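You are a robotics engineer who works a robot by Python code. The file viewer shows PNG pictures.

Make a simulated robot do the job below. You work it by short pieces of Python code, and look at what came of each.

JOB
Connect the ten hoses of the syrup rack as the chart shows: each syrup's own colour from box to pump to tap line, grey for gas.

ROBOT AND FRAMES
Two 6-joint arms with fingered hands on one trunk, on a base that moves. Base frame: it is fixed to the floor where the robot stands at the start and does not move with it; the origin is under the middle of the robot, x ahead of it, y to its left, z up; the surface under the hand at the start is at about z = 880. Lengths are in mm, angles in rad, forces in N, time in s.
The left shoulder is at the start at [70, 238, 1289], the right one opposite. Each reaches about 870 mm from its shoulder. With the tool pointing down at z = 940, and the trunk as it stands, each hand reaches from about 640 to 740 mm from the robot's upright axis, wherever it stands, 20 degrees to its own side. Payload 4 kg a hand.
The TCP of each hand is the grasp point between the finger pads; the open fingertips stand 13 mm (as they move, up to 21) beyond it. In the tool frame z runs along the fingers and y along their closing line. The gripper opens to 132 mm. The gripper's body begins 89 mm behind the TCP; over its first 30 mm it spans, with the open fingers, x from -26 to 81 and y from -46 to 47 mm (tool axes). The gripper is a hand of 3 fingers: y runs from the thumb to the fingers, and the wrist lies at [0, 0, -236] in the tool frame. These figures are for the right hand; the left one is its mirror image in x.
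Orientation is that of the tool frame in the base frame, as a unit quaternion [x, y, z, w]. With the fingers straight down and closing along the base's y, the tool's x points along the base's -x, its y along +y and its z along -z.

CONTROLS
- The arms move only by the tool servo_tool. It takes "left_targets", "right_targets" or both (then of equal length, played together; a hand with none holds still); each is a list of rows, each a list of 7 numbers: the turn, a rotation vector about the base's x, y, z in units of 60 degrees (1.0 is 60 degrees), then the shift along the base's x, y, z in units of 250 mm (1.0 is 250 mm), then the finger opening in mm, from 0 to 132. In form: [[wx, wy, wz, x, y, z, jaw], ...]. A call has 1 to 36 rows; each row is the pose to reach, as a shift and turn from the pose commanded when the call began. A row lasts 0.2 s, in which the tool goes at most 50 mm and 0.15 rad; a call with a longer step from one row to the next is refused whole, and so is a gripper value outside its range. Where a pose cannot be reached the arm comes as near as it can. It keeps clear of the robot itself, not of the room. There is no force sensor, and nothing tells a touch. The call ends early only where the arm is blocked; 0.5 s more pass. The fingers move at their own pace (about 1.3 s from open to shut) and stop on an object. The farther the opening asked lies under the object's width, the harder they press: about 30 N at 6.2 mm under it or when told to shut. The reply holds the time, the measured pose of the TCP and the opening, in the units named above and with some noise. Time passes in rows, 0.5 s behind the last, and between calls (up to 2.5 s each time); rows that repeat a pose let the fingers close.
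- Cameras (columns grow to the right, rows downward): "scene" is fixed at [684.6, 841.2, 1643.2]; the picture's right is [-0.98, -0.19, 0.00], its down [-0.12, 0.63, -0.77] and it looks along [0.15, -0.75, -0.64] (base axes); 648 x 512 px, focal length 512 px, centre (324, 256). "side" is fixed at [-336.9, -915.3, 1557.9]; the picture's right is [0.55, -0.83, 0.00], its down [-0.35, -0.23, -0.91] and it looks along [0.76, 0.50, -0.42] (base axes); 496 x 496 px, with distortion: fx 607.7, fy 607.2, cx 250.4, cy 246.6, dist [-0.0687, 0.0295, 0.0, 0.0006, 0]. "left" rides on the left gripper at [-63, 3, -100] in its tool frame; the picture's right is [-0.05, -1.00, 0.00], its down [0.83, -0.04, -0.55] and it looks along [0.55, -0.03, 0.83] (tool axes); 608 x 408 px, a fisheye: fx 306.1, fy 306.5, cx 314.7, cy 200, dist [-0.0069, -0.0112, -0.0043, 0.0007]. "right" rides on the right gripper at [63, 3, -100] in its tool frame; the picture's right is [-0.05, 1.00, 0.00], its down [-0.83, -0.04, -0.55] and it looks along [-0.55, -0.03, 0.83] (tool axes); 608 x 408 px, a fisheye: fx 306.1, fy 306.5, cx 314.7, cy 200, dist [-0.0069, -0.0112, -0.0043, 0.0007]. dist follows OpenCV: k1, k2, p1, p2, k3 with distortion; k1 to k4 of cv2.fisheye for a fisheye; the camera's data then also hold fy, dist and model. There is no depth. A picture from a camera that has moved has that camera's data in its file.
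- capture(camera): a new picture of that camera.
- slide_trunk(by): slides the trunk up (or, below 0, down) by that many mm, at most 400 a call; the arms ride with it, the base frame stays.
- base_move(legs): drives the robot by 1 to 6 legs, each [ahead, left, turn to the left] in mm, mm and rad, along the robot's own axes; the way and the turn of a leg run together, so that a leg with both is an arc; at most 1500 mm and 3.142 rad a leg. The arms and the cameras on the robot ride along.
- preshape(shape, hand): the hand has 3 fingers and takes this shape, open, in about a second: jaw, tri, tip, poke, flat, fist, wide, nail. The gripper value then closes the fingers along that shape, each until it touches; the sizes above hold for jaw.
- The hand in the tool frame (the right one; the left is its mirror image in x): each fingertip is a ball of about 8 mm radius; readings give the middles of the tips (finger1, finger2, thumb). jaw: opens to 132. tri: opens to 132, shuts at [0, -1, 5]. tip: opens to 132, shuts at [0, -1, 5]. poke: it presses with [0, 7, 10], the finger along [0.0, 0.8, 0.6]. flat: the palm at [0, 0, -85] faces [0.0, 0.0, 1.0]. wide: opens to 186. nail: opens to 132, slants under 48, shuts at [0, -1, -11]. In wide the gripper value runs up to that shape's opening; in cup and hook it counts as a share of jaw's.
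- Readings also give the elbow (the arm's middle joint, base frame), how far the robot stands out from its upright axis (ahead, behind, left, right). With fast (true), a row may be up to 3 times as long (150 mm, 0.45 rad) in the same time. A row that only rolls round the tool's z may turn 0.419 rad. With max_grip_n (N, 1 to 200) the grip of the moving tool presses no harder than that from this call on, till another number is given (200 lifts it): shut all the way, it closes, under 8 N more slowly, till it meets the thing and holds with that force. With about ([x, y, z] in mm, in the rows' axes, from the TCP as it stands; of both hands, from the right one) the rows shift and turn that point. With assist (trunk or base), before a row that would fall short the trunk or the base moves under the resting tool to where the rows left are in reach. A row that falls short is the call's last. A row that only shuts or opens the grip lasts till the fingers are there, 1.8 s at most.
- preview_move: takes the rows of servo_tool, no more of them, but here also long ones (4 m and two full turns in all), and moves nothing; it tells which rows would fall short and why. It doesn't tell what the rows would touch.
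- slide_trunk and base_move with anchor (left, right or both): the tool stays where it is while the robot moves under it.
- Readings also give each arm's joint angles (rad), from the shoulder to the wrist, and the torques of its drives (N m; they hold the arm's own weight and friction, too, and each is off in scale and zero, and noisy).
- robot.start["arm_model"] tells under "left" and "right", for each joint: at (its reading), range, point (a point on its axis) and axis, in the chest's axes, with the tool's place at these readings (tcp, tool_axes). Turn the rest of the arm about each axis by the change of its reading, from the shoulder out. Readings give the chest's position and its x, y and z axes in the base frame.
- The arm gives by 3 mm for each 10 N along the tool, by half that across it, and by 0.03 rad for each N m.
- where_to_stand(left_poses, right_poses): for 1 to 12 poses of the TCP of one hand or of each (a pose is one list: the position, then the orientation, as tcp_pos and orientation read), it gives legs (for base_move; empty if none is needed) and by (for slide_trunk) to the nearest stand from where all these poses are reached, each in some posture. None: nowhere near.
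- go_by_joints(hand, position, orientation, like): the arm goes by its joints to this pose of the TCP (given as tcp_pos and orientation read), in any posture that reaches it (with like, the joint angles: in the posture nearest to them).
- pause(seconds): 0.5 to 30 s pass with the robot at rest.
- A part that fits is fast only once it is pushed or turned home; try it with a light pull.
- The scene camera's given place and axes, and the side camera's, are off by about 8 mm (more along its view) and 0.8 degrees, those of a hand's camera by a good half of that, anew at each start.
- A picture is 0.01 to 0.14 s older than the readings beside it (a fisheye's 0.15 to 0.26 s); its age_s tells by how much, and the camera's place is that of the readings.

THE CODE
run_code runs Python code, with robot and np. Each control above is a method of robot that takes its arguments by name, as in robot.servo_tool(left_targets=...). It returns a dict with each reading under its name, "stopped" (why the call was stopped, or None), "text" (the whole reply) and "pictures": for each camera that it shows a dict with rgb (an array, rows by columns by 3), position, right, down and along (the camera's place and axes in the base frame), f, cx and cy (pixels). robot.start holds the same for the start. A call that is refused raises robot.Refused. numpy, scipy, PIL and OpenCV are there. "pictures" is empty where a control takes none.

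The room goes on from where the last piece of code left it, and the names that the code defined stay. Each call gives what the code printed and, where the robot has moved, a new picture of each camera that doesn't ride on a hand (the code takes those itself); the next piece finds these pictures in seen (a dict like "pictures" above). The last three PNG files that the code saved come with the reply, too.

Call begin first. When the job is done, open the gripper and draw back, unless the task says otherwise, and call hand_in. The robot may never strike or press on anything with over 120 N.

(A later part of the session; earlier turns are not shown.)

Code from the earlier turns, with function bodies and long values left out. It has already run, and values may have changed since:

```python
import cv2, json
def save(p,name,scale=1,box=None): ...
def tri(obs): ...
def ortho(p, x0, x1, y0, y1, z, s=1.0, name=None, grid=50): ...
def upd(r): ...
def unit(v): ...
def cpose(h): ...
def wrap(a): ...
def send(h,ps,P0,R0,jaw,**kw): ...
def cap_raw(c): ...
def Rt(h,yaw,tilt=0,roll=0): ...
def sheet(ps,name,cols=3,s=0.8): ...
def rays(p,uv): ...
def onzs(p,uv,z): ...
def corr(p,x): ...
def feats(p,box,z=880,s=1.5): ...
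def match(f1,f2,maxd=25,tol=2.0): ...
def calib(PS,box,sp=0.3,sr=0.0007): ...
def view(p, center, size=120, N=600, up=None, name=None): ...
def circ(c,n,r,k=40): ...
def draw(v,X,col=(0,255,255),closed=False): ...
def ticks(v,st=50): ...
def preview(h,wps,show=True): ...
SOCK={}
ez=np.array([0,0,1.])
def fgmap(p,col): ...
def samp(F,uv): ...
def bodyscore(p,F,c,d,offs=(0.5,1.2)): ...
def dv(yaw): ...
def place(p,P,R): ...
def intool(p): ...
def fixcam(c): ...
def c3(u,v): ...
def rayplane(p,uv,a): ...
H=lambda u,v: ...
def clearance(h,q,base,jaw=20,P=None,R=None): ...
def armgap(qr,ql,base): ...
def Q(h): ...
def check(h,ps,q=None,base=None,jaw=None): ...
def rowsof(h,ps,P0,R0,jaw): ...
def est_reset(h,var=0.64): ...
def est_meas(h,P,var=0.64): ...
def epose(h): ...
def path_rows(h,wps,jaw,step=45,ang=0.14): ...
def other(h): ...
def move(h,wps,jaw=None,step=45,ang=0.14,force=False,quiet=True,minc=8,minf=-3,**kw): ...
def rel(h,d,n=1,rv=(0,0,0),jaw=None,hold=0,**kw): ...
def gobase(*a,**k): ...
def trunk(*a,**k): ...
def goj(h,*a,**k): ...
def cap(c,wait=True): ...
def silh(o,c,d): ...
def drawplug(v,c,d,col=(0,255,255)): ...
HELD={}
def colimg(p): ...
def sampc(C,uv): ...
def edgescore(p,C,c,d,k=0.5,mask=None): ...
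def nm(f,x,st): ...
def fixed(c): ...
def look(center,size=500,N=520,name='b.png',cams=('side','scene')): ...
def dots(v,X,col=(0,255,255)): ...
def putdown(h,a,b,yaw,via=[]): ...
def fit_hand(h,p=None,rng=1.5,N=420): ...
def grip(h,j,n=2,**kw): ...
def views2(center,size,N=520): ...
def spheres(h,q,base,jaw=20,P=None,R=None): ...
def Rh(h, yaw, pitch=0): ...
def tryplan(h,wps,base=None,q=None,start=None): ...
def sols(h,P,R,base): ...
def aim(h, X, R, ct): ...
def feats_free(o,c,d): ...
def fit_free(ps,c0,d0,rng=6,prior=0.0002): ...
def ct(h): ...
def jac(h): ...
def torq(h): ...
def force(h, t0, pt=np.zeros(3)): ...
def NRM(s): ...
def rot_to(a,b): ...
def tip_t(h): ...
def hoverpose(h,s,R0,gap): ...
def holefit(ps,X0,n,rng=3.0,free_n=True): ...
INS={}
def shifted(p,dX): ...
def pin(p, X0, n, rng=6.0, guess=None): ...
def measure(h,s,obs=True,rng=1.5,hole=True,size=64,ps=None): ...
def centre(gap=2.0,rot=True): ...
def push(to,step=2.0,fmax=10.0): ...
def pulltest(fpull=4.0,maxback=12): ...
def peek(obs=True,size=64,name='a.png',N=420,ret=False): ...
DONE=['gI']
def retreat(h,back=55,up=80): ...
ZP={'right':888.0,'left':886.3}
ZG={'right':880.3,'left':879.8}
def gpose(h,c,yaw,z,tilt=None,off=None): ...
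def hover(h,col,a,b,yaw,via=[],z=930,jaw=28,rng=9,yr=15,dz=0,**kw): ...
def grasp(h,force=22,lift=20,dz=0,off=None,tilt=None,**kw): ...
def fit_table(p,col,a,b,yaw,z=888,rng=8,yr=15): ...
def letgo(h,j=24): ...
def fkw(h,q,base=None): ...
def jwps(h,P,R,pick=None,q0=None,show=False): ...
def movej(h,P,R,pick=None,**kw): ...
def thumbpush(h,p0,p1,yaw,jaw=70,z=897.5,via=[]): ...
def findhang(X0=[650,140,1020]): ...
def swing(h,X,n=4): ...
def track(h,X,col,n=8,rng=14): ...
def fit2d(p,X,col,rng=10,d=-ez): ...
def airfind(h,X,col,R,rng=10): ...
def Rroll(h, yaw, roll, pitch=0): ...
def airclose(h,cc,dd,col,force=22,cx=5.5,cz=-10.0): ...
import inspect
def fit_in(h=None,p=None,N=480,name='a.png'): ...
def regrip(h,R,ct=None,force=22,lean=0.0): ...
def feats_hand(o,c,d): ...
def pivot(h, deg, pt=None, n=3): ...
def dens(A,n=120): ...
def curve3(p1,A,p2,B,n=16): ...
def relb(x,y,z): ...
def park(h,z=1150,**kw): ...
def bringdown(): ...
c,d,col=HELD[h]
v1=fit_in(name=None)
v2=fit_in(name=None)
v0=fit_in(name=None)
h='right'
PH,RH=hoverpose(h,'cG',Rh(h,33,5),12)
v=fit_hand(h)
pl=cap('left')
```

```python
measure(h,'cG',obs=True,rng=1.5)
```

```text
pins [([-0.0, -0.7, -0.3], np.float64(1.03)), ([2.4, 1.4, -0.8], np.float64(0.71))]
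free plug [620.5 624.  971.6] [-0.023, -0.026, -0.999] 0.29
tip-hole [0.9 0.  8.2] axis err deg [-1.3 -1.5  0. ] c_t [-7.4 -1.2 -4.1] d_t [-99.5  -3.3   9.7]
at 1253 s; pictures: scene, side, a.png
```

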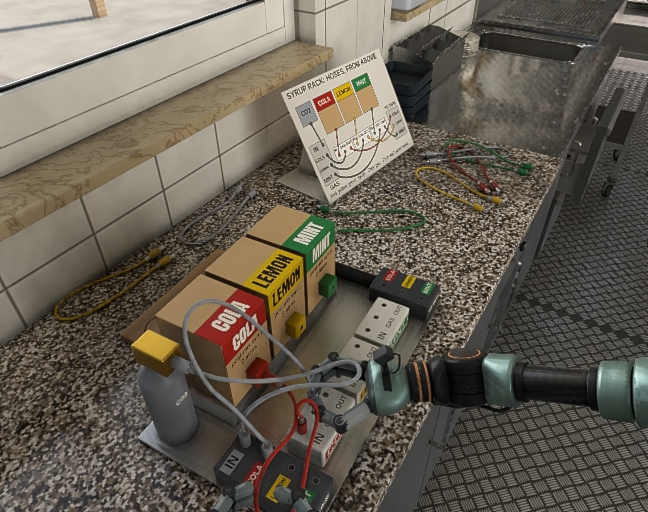

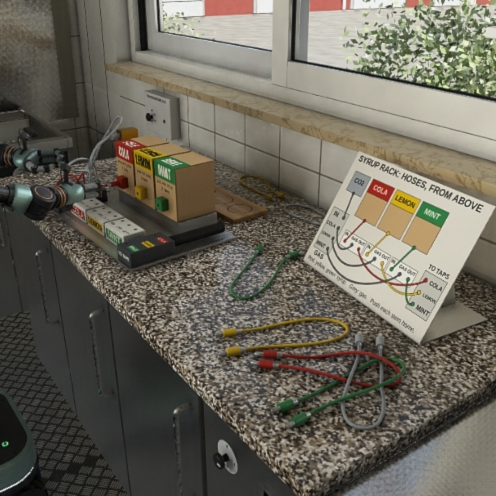

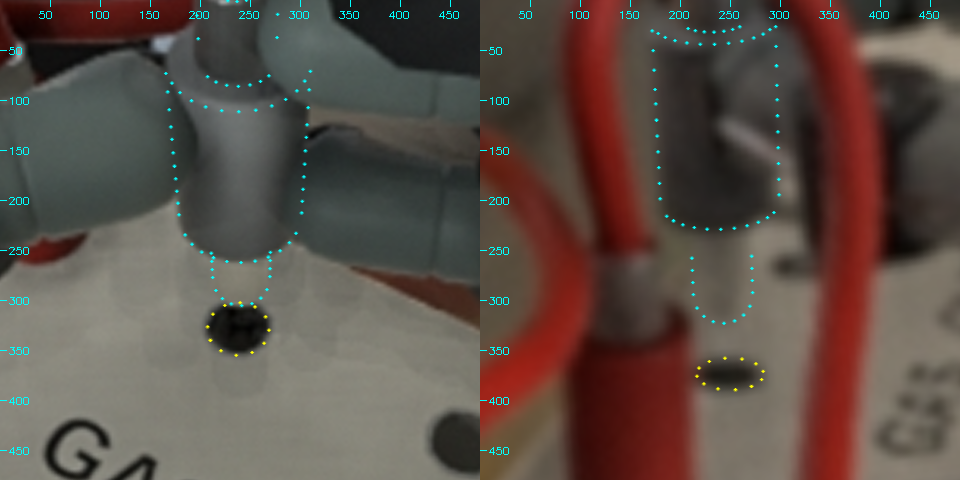

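```python
centre(3)
push(12,1.5,8)
v=fit_in(name=None); pl=cap('left'); sheet([v,view(pl,SOCK['cG']+[0,0,18],64,480,up=ez)],'a.png',2,1)
```

```text
-1.5/-0.7 F-0.3 lat[0, 0, 0] | 0.0/1.1 F-0.0 lat[0, 1, 0] | 1.5/1.3 F-0.3 lat[0, 0, 0] | 3.0/3.0 F0.2 lat[1, 1, 0] | 4.5/5.2 F0.2 lat[0, 0, 0] | 6.0/6.0 F3.6 lat[2, 1, 0] | 7.5/6.0 F3.8 lat[1, -1, 0] | 9.0/7.9 F4.8 lat[1, -1, 0] | 10.5/10.1 F2.9 lat[1, -1, 0] | 12.0/10.2 F5.0 lat[2, 0, 0]
depth 12.7 lean away 5.9 left 1.2 off -0.1 -0.2 score 0.24 c_t [-9.2 -1.2 -2.4] d_t [-100.    -1.2   -1.2]
at 1261 s; pictures: scene, side, a.png
```

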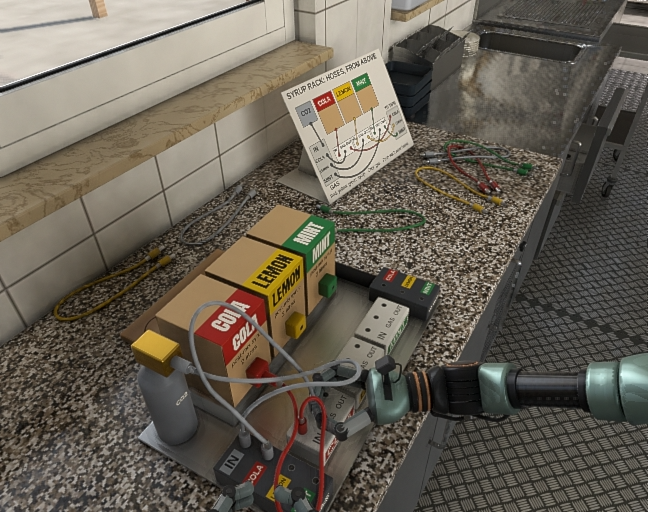

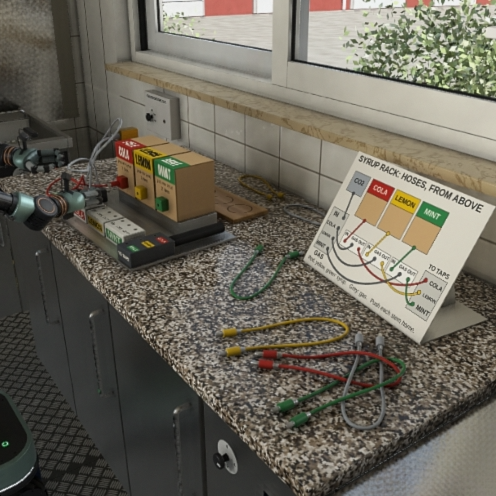

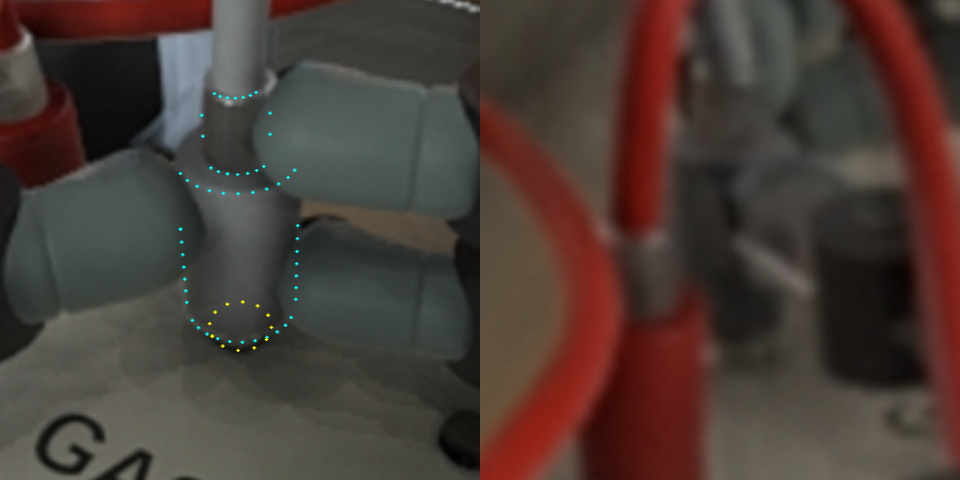

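```python
rel(h,[0,0,1.5]); INS['fit']
regrip(h,Rh(h,33,6),ct=(-8.5,-1,-9.5))
```

```text
depth 13.3 lean away 5.8 left -1.3 off -0.0 -0.3 score 0.27 c_t [-9.2 -0.9 -2.6] d_t [-99.8  -5.6  -0.8]
depth 1.4 lean away 2.5 left 0.0 off -0.5 -0.6 score 0.29 c_t [ 2.5 -0.7 -9.9] d_t [-99.8   0.5   5.9]
depth 2.7 lean away 4.8 left 4.3 off -0.0 -0.3 score 0.30 c_t [ 1.  -3.2 -8.5] d_t [-99.7   7.9   2.2]
at 1268 s; pictures: scene, side, a.png
```

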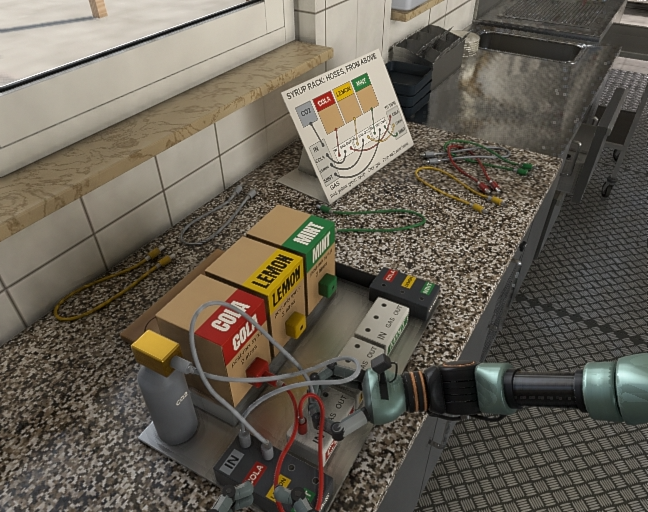

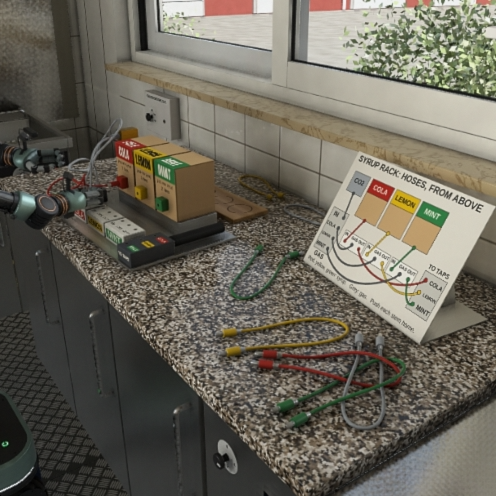

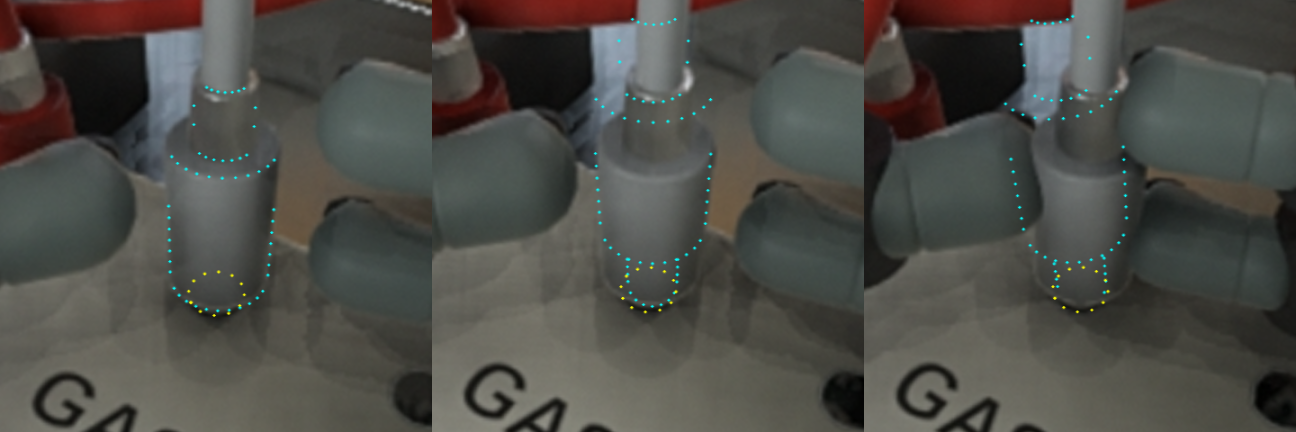

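```python
src=inspect.getsource(fit_in).replace("def fit_in(h=None,p=None,N=480,name='a.png'):","def fit_in(h=None,p=None,N=480,name='a.png',lo=7):").replace("np.arange(3,18.1,0.75)","np.arange(lo,18.1,0.75)").replace("W=W*(((X-SOCK[s])@n)>0.2); W=W.copy()","W=W*(((X-c)@d)<BL+0.1)").replace("0.00005*(x[1]**2+x[2]**2)","0.0003*(x[1]**2+x[2]**2)+0.1*max(0,lo-x[0])").replace("X[((X-SOCK[s])@n)>0.2]","X[((X-c)@d)<BL+0.1]")
exec(src)
v0=fit_in(name=None)
HELD[h]=(np.array([-8.,-1,-8.5]),unit(np.array([-1,-0.02,0.1])),'e'); INS['d0']=INS['depth']=11.0
rel(h,-cpose(h)[1][:,1]*0.8)
push(28,1.5,19)
v1=fit_in(name=None)
sheet([v0,v1],'a.png',2,1)
```

```text
depth 12.2 lean away 4.8 left -2.7 off -0.1 0.1 score 0.25 c_t [-8.5 -0.7 -8.2] d_t [-99.9  -4.2   1.8]
12.5/11.1 F2.6 lat[-1, 1, 0] | 14.0/11.2 F5.2 lat[1, 1, 0] | 15.5/12.2 F6.0 lat[0, 1, 0] | 17.0/12.6 F10.0 lat[2, 3, 0] | 18.5/13.6 F11.3 lat[1, 2, 0] | 20.0/13.9 F13.4 lat[1, 1, 0] | 21.5/14.8 F15.1 lat[2, 1, 0] | 23.0/18.4 F12.2 lat[1, 1, 0] | 24.5/18.6 F13.6 lat[1, 1, 0] | 26.0/18.7 F15.9 lat[2, 2, 0] | 27.5/18.8 F20.9 lat[5, 4, 0]
depth 17.0 lean away -0.1 left -2.6 off -0.1 -0.5 score 0.25 c_t [ -5.9  -0.6 -10.7] d_t [-99.4  -5.3   9.2]
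at 1275 s; pictures: scene, side, a.png
```

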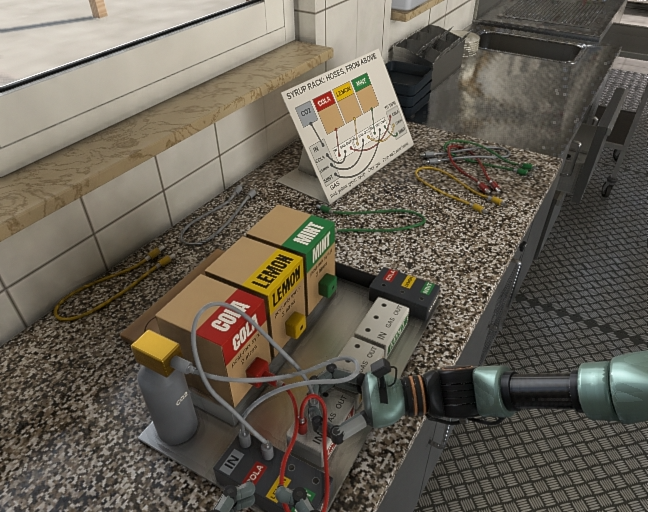

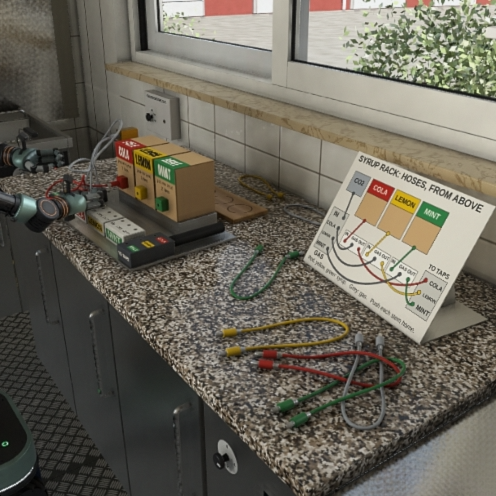

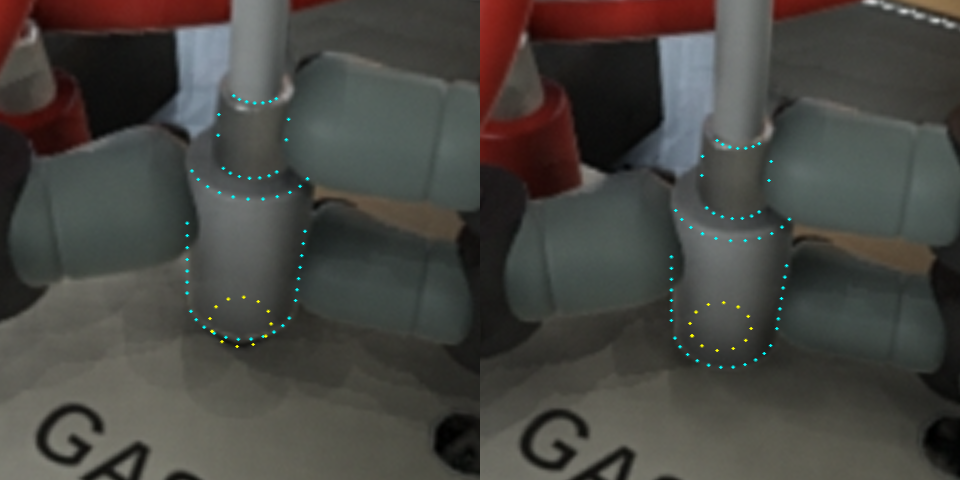

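```python
pulltest(4,18)
letgo(h,22); v1=fit_in(name=None); DONE.append('cG'); HELD.pop(h)
retreat(h,back=60,up=10)
P,R=epose(h); move(h,[(P+np.array([-30,-90,15]),Rh(h,35,10))],step=20)
pr=cap(h); sheet([v1,view(pr,np.array([630,660,960.]),200,480,up=ez)],'a.png',2,1)
sheet(views2((600,640,1020),460,560),'b.png',2,1)
```

```text
pull 25.5/18.8 F16.5 | 23.5/18.6 F12.3 | 21.5/18.5 F7.8 | 19.5/18.4 F3.6 | 18.5/18.3 F1.7 | 17.5/16.6 F-1.0 | 16.5/16.6 F-1.7 | 15.5/16.4 F-6.2
depth 15.9 lean away -2.2 left -0.4 off -0.2 -0.0 score 0.22 c_t [-5.4  0.7 -9.2] d_t [-99.   -0.6  14.1]
at 1286 s; pictures: scene, side, a.png, b.png
```

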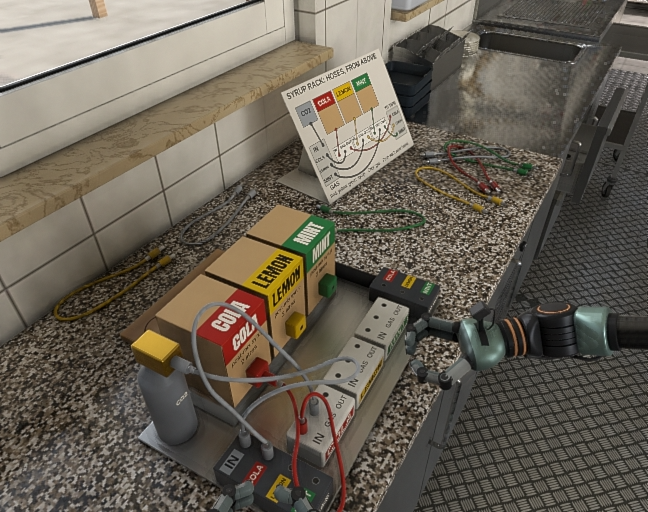

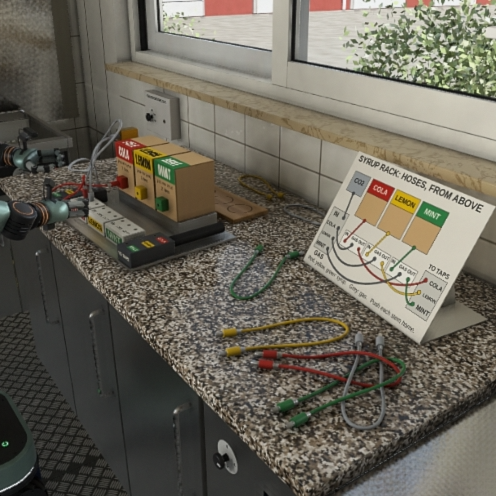

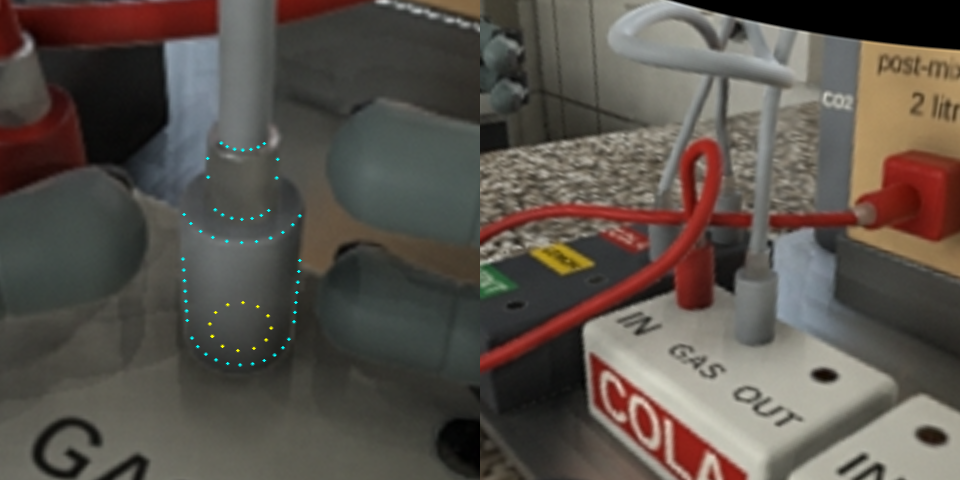

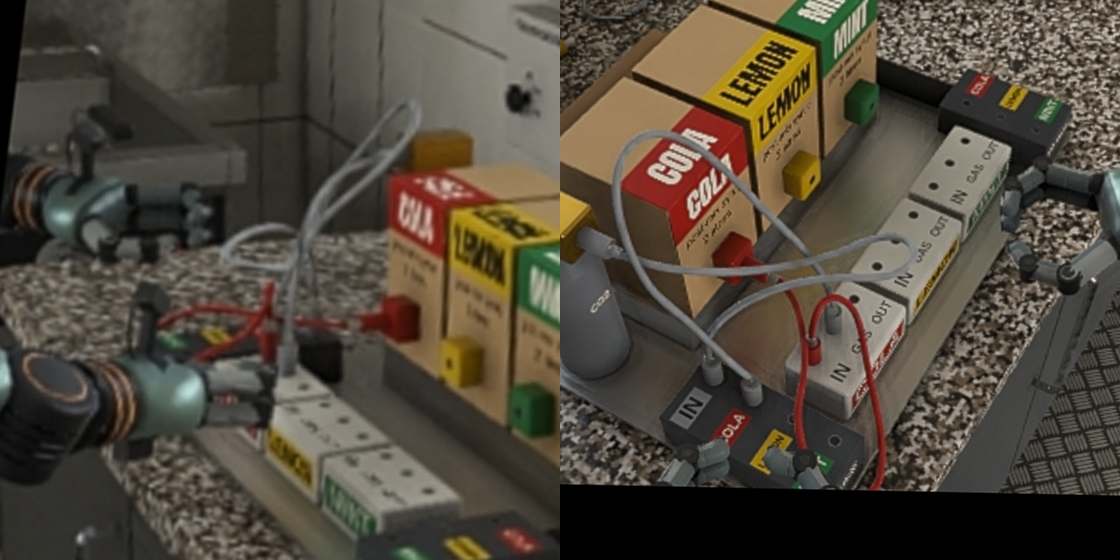

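```python
move('left',[((520,840,1100),Rh('left',-50,10))],step=30)
move('right',[((500,470,1080),Rh('right',40,15))],step=30)
gobase(20,700,0)
park('right'); park('left')
gobase(100,-20,0)
movej('right',np.array([600,-270,1040.]),Rt('right',0,5),pick=lambda q:q[5]<0,jaw=28)
p=cap('right'); ortho(p,490,850,-480,-90,888,2.6,'a.png',grid=20); save(p,'b.png',1.5)
```

```text
base [ 20.2 700.9] -0.003 1489
base [ 99.6 -14.3] -0.014 1489
at 1306 s; pictures: scene, side, a.png, b.png
```

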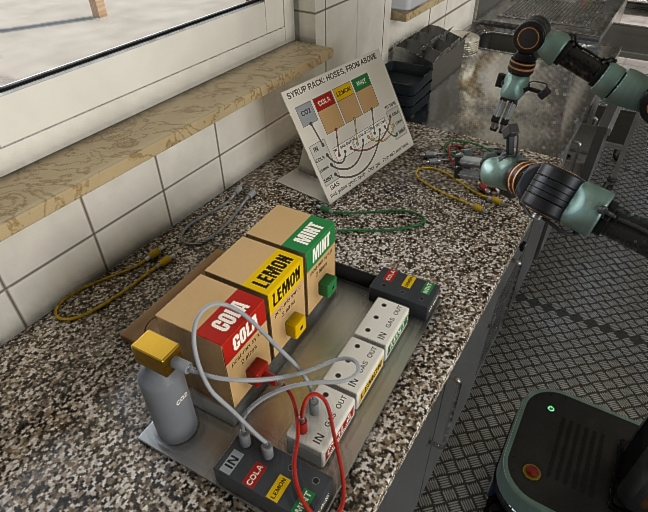

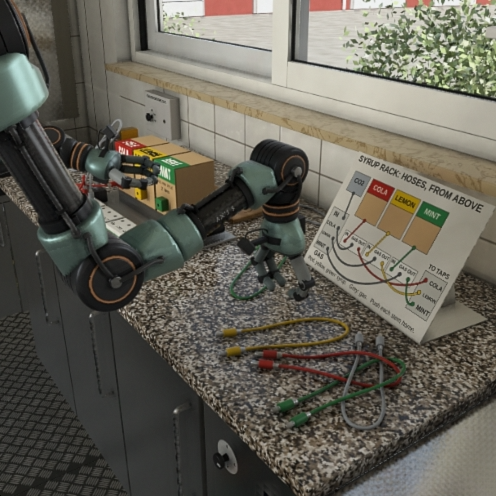

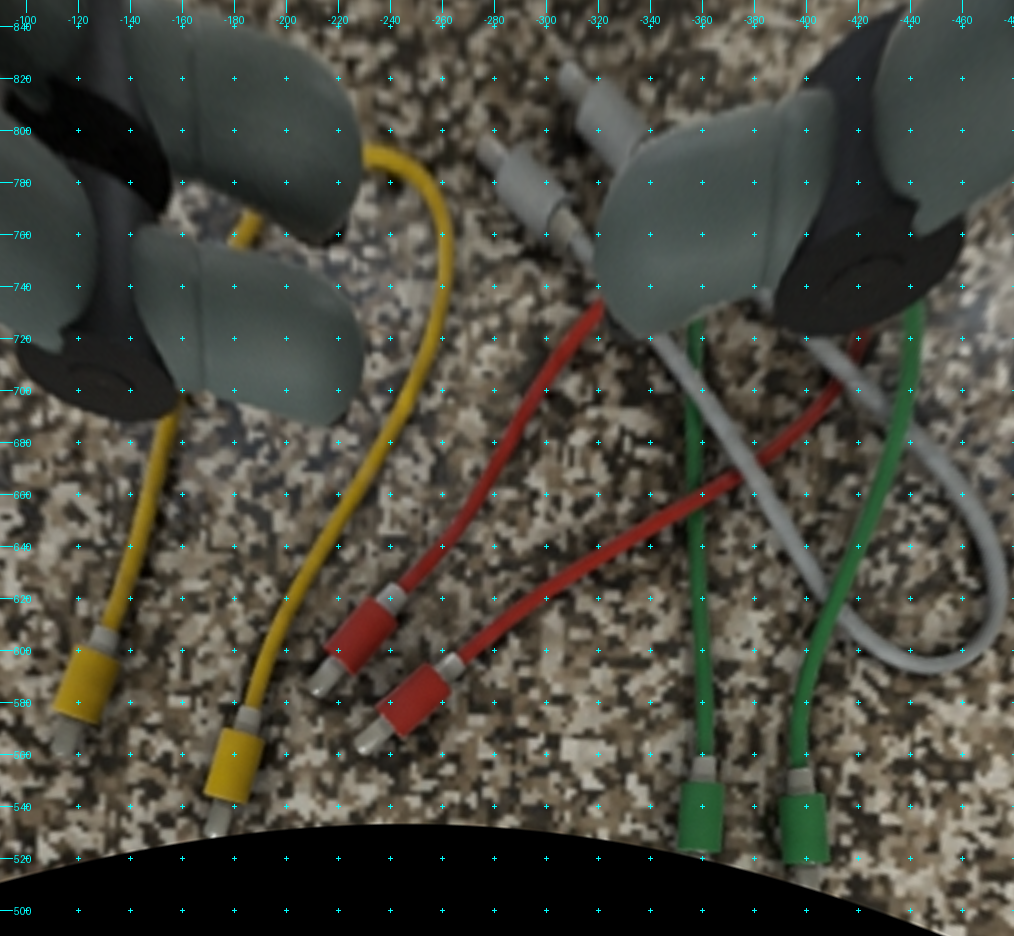

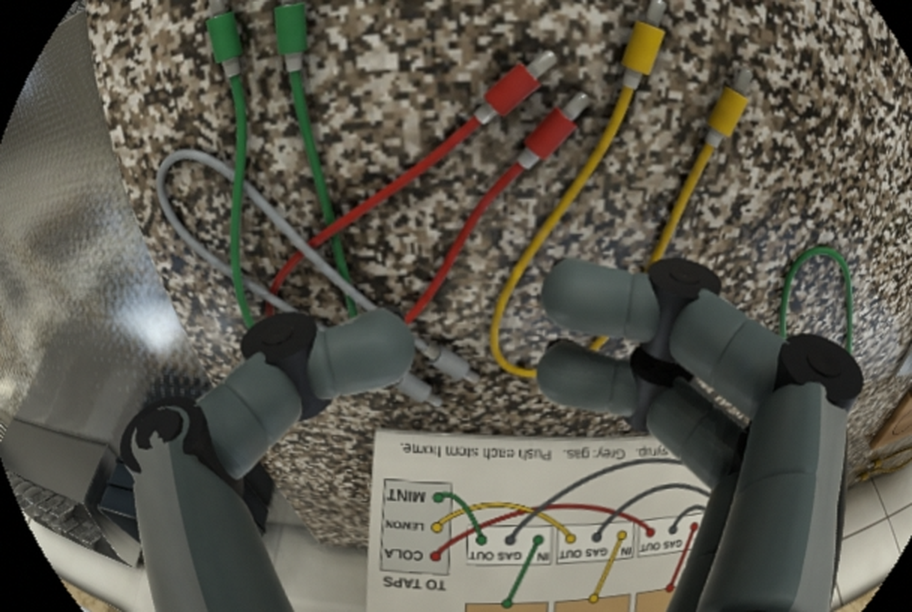

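```python
W=[((595,-265,1000),Rt(h,-90,2)),((585,-265,980),Rt(h,-170,0)),((570,-268,960),Rt(h,-240,0))]
thumbpush(h,(607,-252),(572,-287),-245,via=W)
move(h,[((560,-275,985),Rt(h,-235,3))],jaw=28)
p=cap(h); ortho(p,490,680,-380,-160,888,3.2,'a.png',grid=20); print(np.round(Q(h),2))
```

```text
Fz [ 0.5 -0.  -0.4] 897.4999999999999
[ 0.2  0.1  0.   1.6  0.1 -1.8  2.5]
at 1321 s; pictures: scene, side, a.png
```

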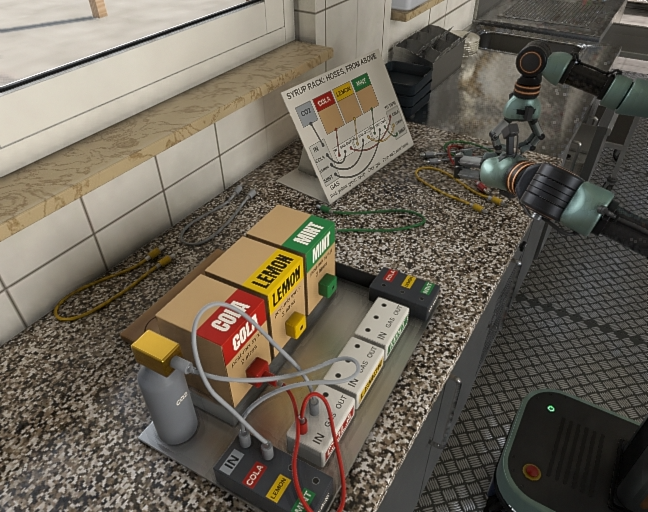

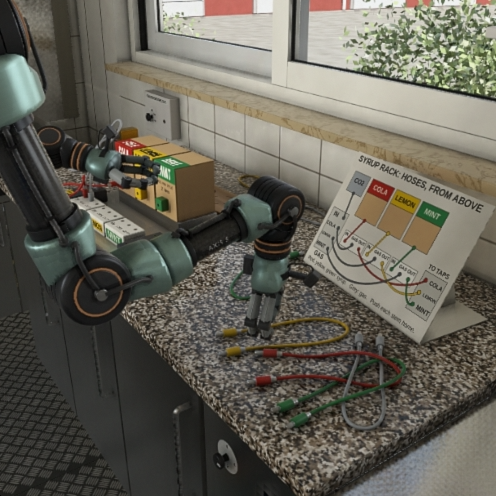

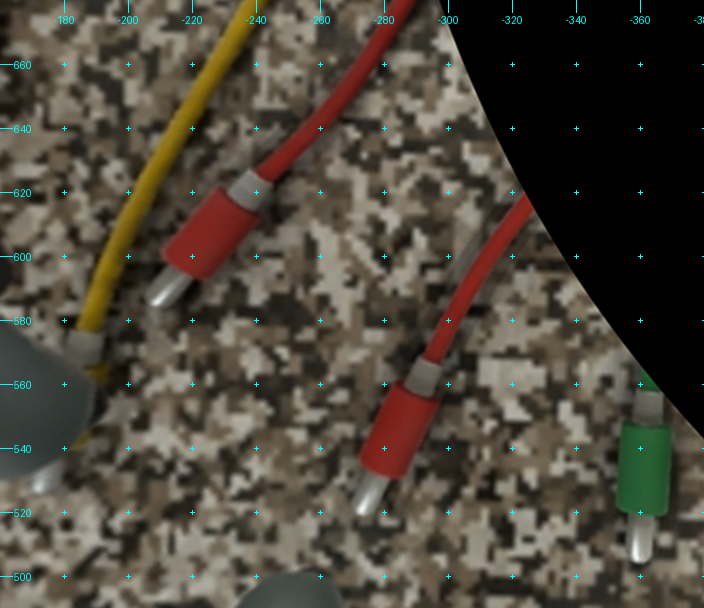

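```python
print(ZG,ZP)
v=hover(h,'r',545,-285,-204,rng=4,yr=8)
im=grasp(h,dz=-1.3,off=7.5,minf=-6); sheet([im],'a.png',1,1)
```

```text
{'right': 880.3, 'left': 879.8} {'right': 888.0, 'left': 888.0}
plug [ 546.8 -284.9  888. ] yaw -205.3 score 0.8
plug [ 546.7 -285.   888. ] yaw -205.1 score 0.74
plug [ 547.  -285.8  888. ] yaw -205.3 score 0.72
corr [ 0.2 -0.6 -0.3] c_t [-7.6 -0.1 -8.6]
right held c [-7.1 -1.4 -8.6] yaw -2.1 pitch 3.7 shift [-0.5 -1.1 -1.8 -0.7] score 0.53 y [9.4, 11.6, -13.7]
at 1330 s; pictures: scene, side, a.png
```

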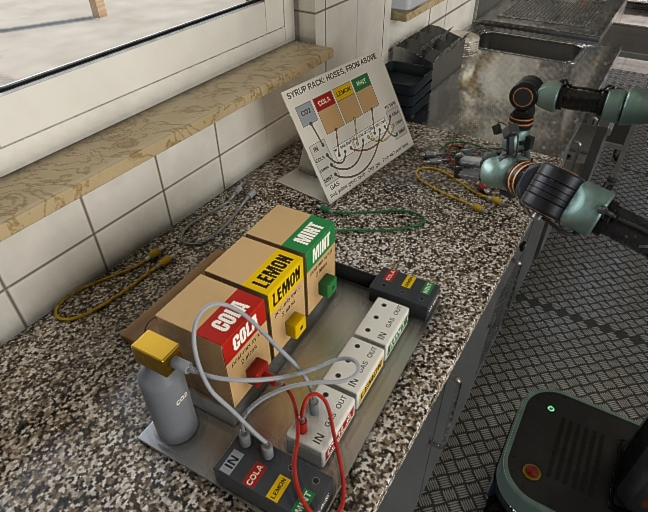

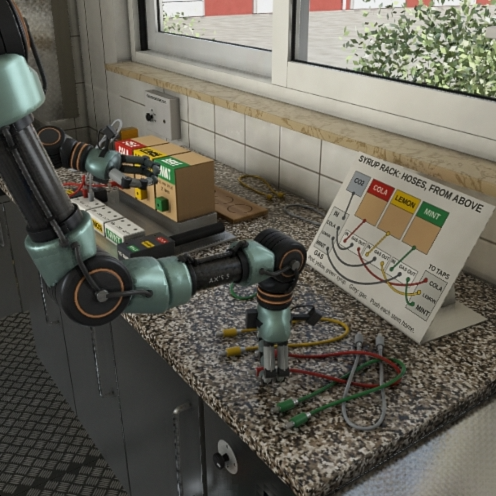

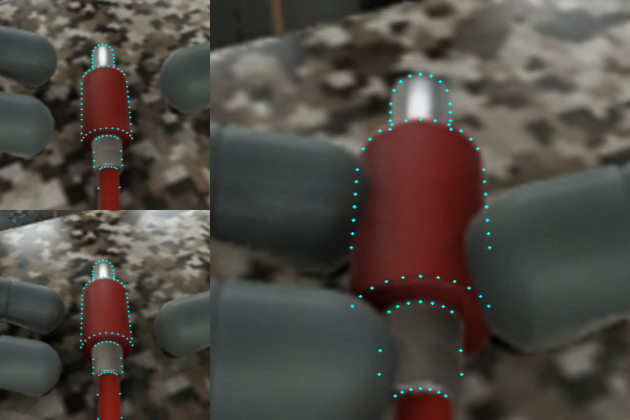

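```python
W=[((570,-300,960),Rt(h,-195,3)),((620,-320,1030),Rt(h,-150,0)),((650,-320,1050),Rt(h,-70,5)),((680,-310,1080),Rt(h,0,25))]
move(h,W,step=20,ang=0.12); v1=views2((680,-330,950),460,520)
W=[((700,-290,1150),Rt(h,20,55)),((720,-270,1220),Rt(h,30,80))]
move(h,W,step=15,ang=0.1); v2=views2((680,-330,1000),520,520)
sheet(v1+v2,'a.png',2,1)
```

```text
at 1343 s; pictures: scene, side, a.png
```

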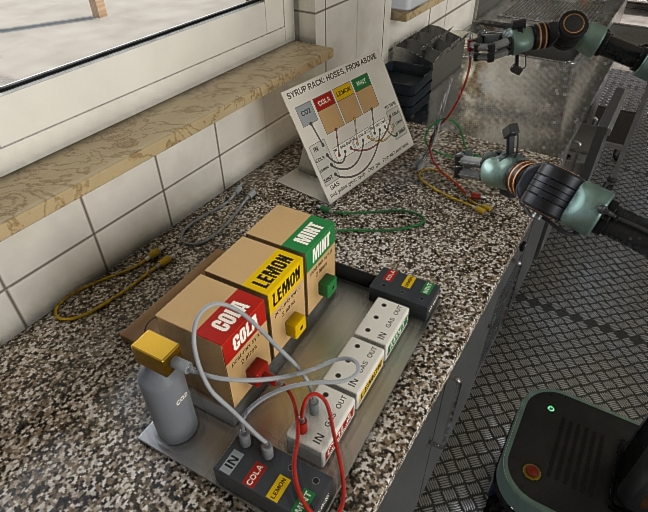

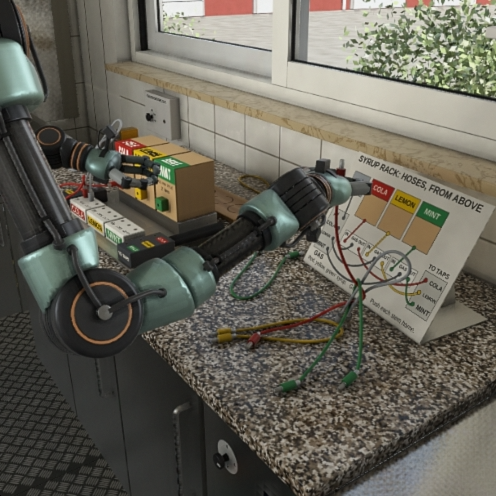

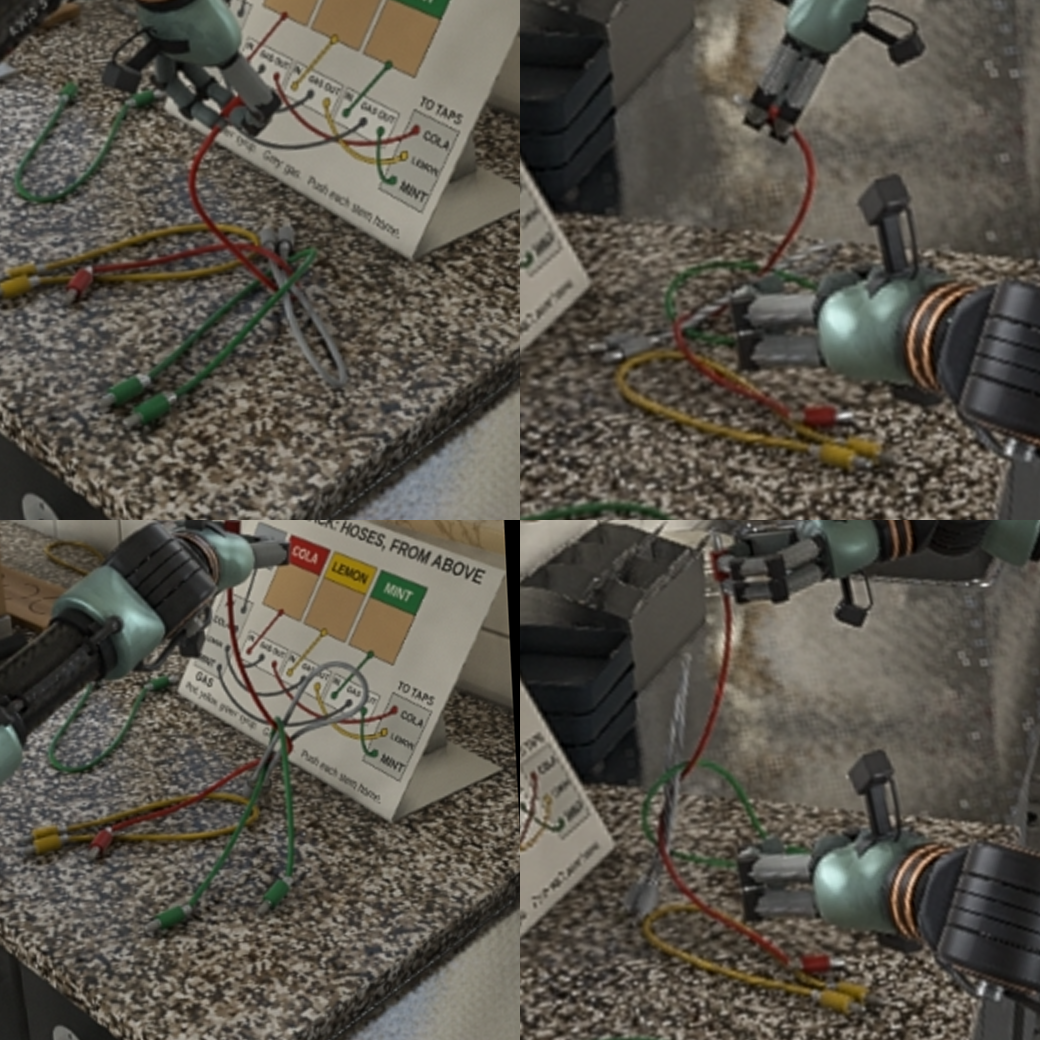

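```python
move(h,[((720,-270,1300),Rt(h,32,88))],step=10,ang=0.1); upd(robot.pause(seconds=1)); v1=views2((700,-300,1050),560,520)
move(h,[((720,-260,1380),Rt(h,35,92))],step=10,ang=0.1); upd(robot.pause(seconds=1)); v2=views2((700,-300,1050),560,520)
sheet(v1+v2,'a.png',2,1)
```

```text
at 1350 s; pictures: scene, side, a.png
```

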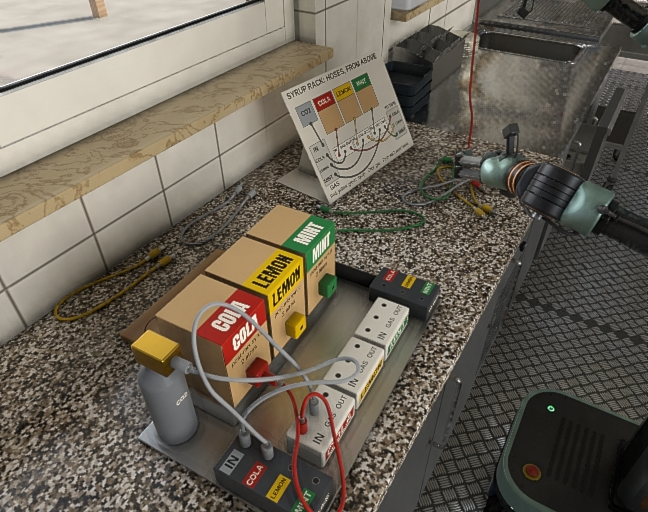

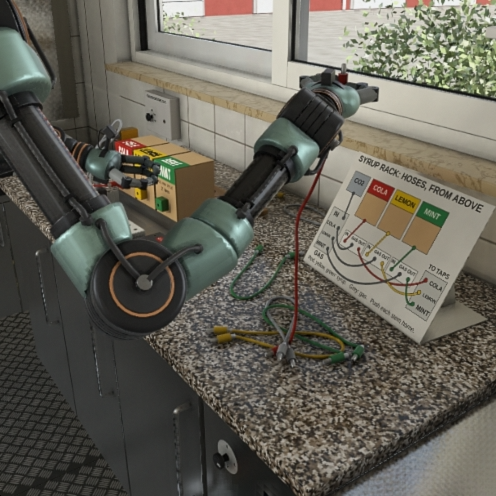

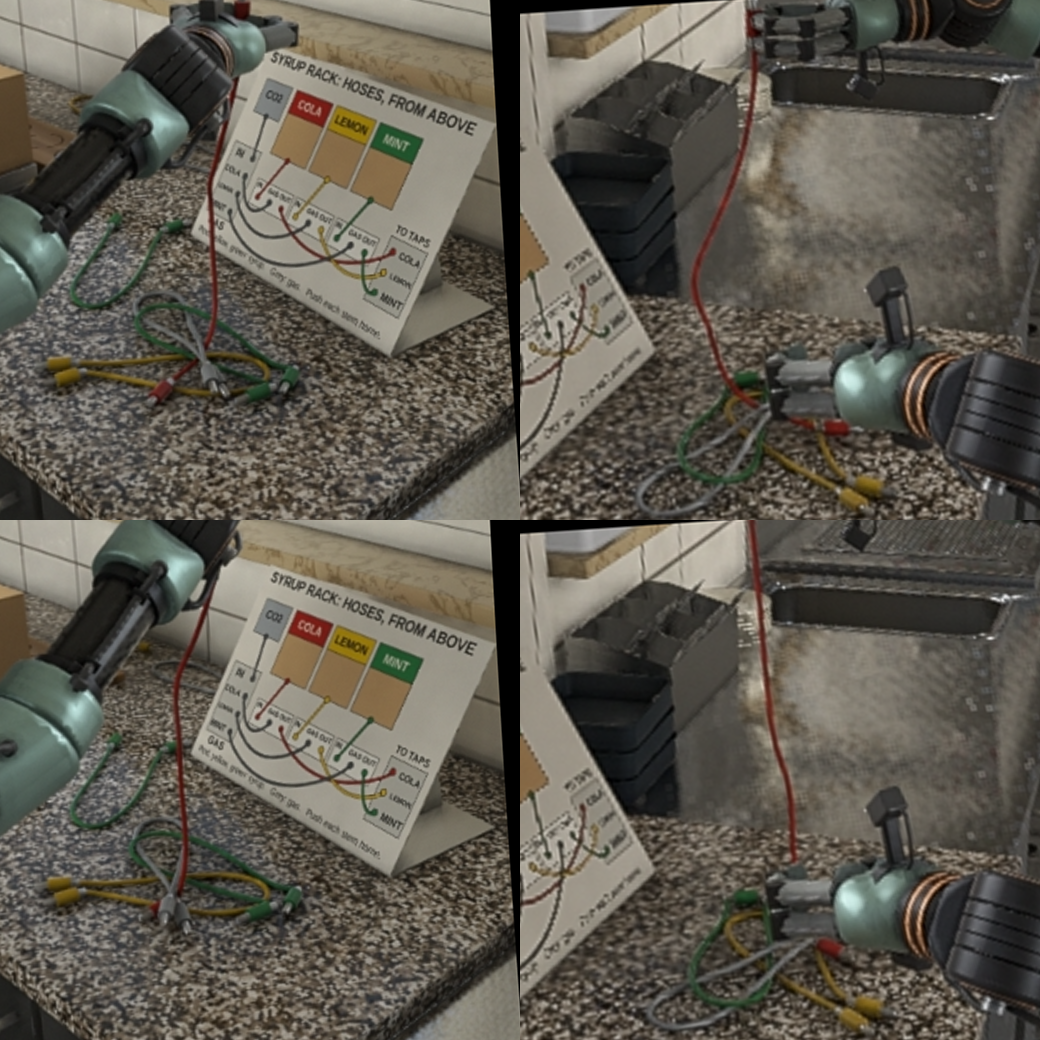

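```python
move(h,[((730,-290,1430),Rt(h,35,92))],step=8,ang=0.1); upd(robot.pause(seconds=1)); v1=views2((680,-260,980),400,520)
move(h,[((720,-290,1500),Rt(h,35,92))],step=8,ang=0.1); upd(robot.pause(seconds=1)); v2=views2((680,-260,980),400,520)
sheet(v1+v2,'a.png',2,1); sheet([fit_hand(h)],'b.png',1,1)
```

```text
right held c [-6.1 -1.5 -8.9] yaw -1.4 pitch 0.6 shift [-0.9 -0.2  0.7  3.1] score 0.47 y [9.4, 10.8, -13.7]
at 1361 s; pictures: scene, side, a.png, b.png
```

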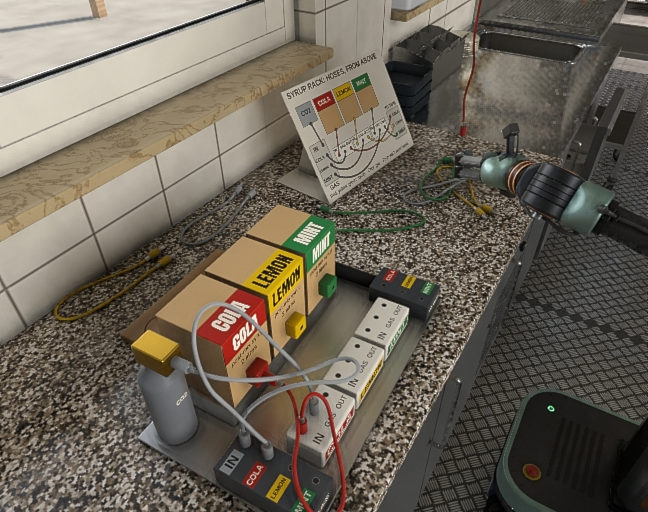

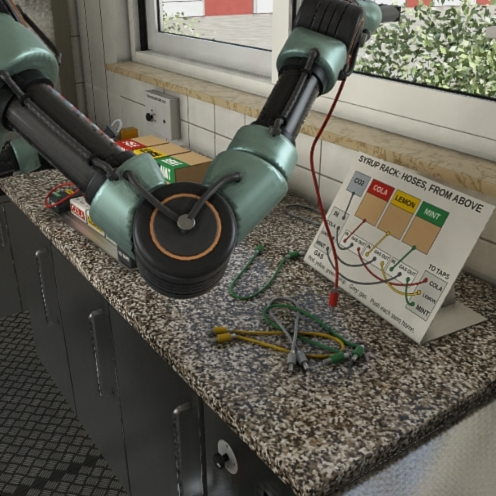

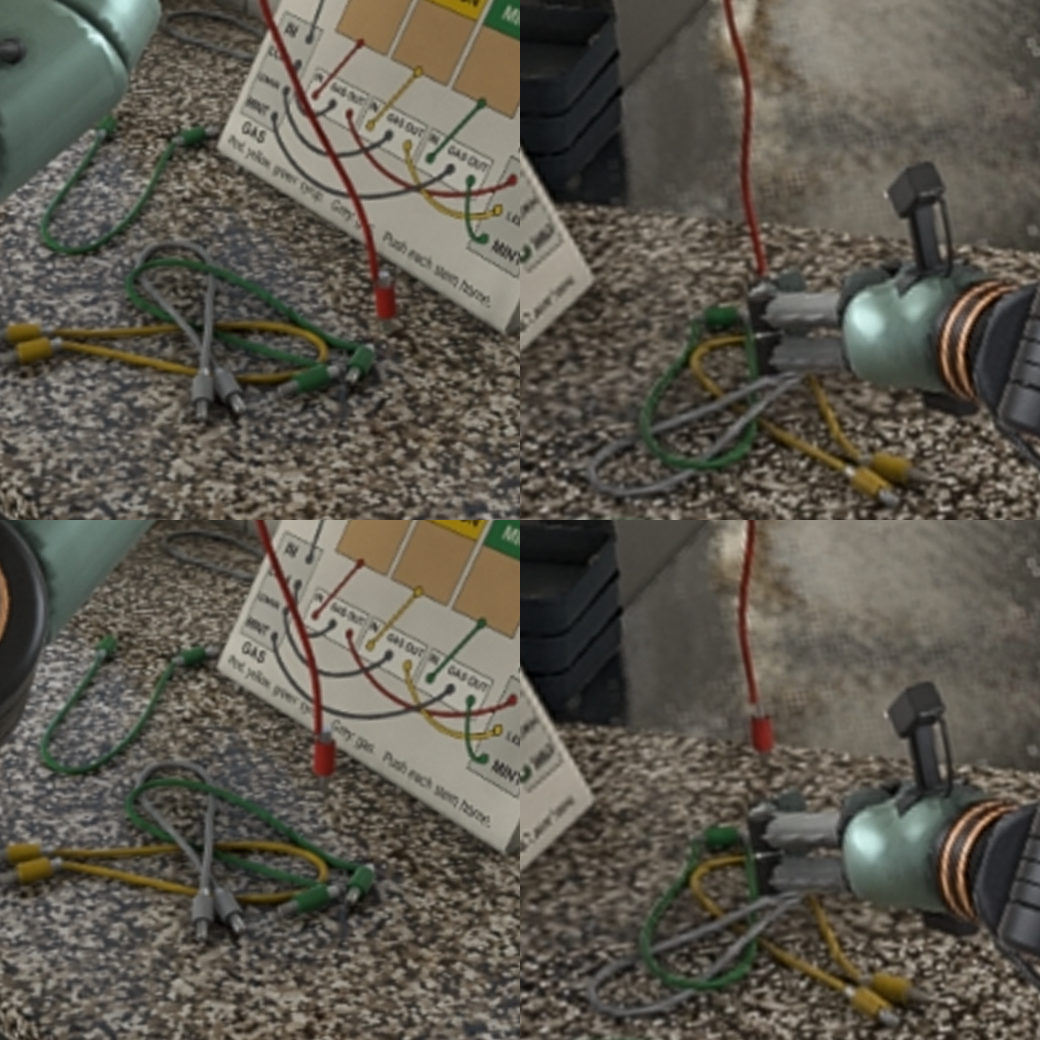

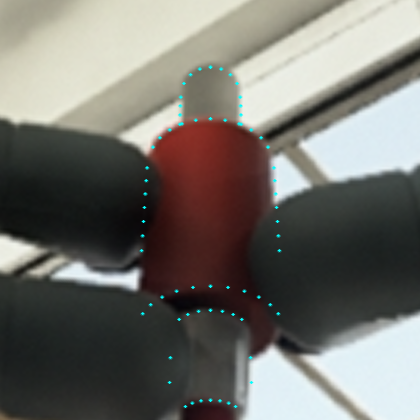

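```python
def tohandover():
    move('right',[((650,140,1490),Rt('right',70,92))],step=12,ang=0.05)
    move('left',[((560,260,1040),Rh('left',-55,5))],jaw=30)
    upd(robot.pause(seconds=22))
    return findhang()
move(h,[((680,-200,1495),Rt(h,50,92))],step=12,ang=0.05)
gobase(110,150,0)
FV=tohandover()
```

```text
base [109.1 150.9] -0.002 1489
at 1401 s; pictures: scene, side, a.png
```

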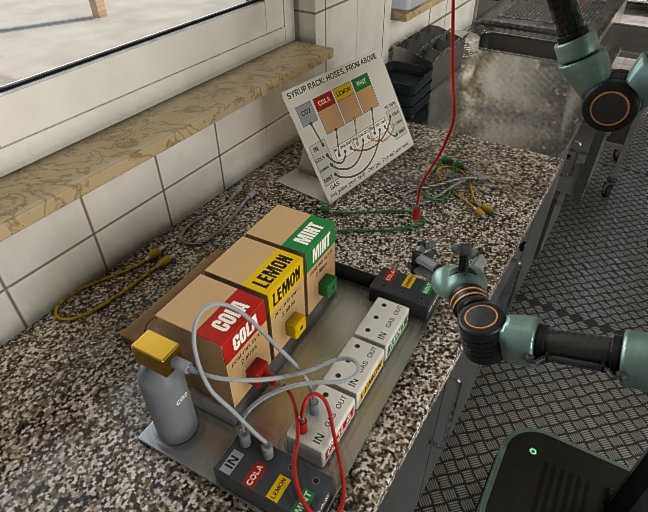

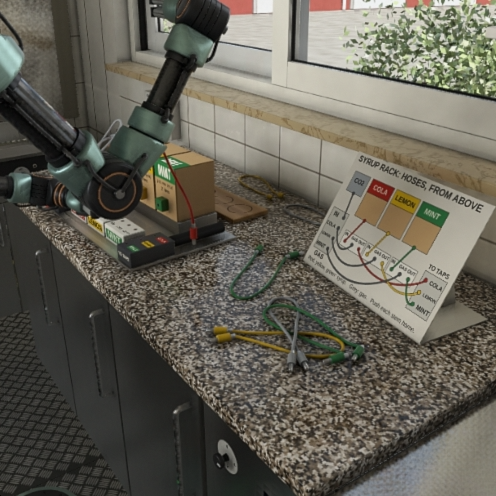

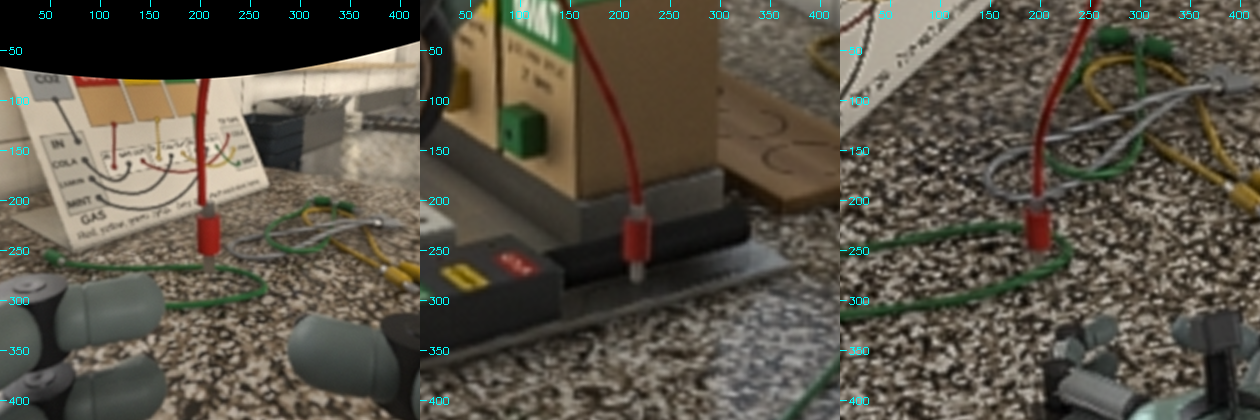

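```python
X,e=tri([(FV[0],(209,234)),(FV[1],(217,240)),(FV[2],(198,229))]); print(X,e)
cc,dd=airfind('left',X+np.array([6,-9,-3]),'r',Rh('left',-55,5))
```

```text
[ 655.4  136.6 1001.2] [array([-2.9,  0.5]), array([ 3.3, -2. ]), array([5.5, 1.6])]
X [663.7 127.9 997.1] [[2.3, 0.1], [0.7, -1.0], [-0.4, 0.2], [-0.2, -0.8], [-3.3, 2.0]] in tool [ 5.2 -1.4 -5.6]
at 1415 s; pictures: scene, side, a.png
```

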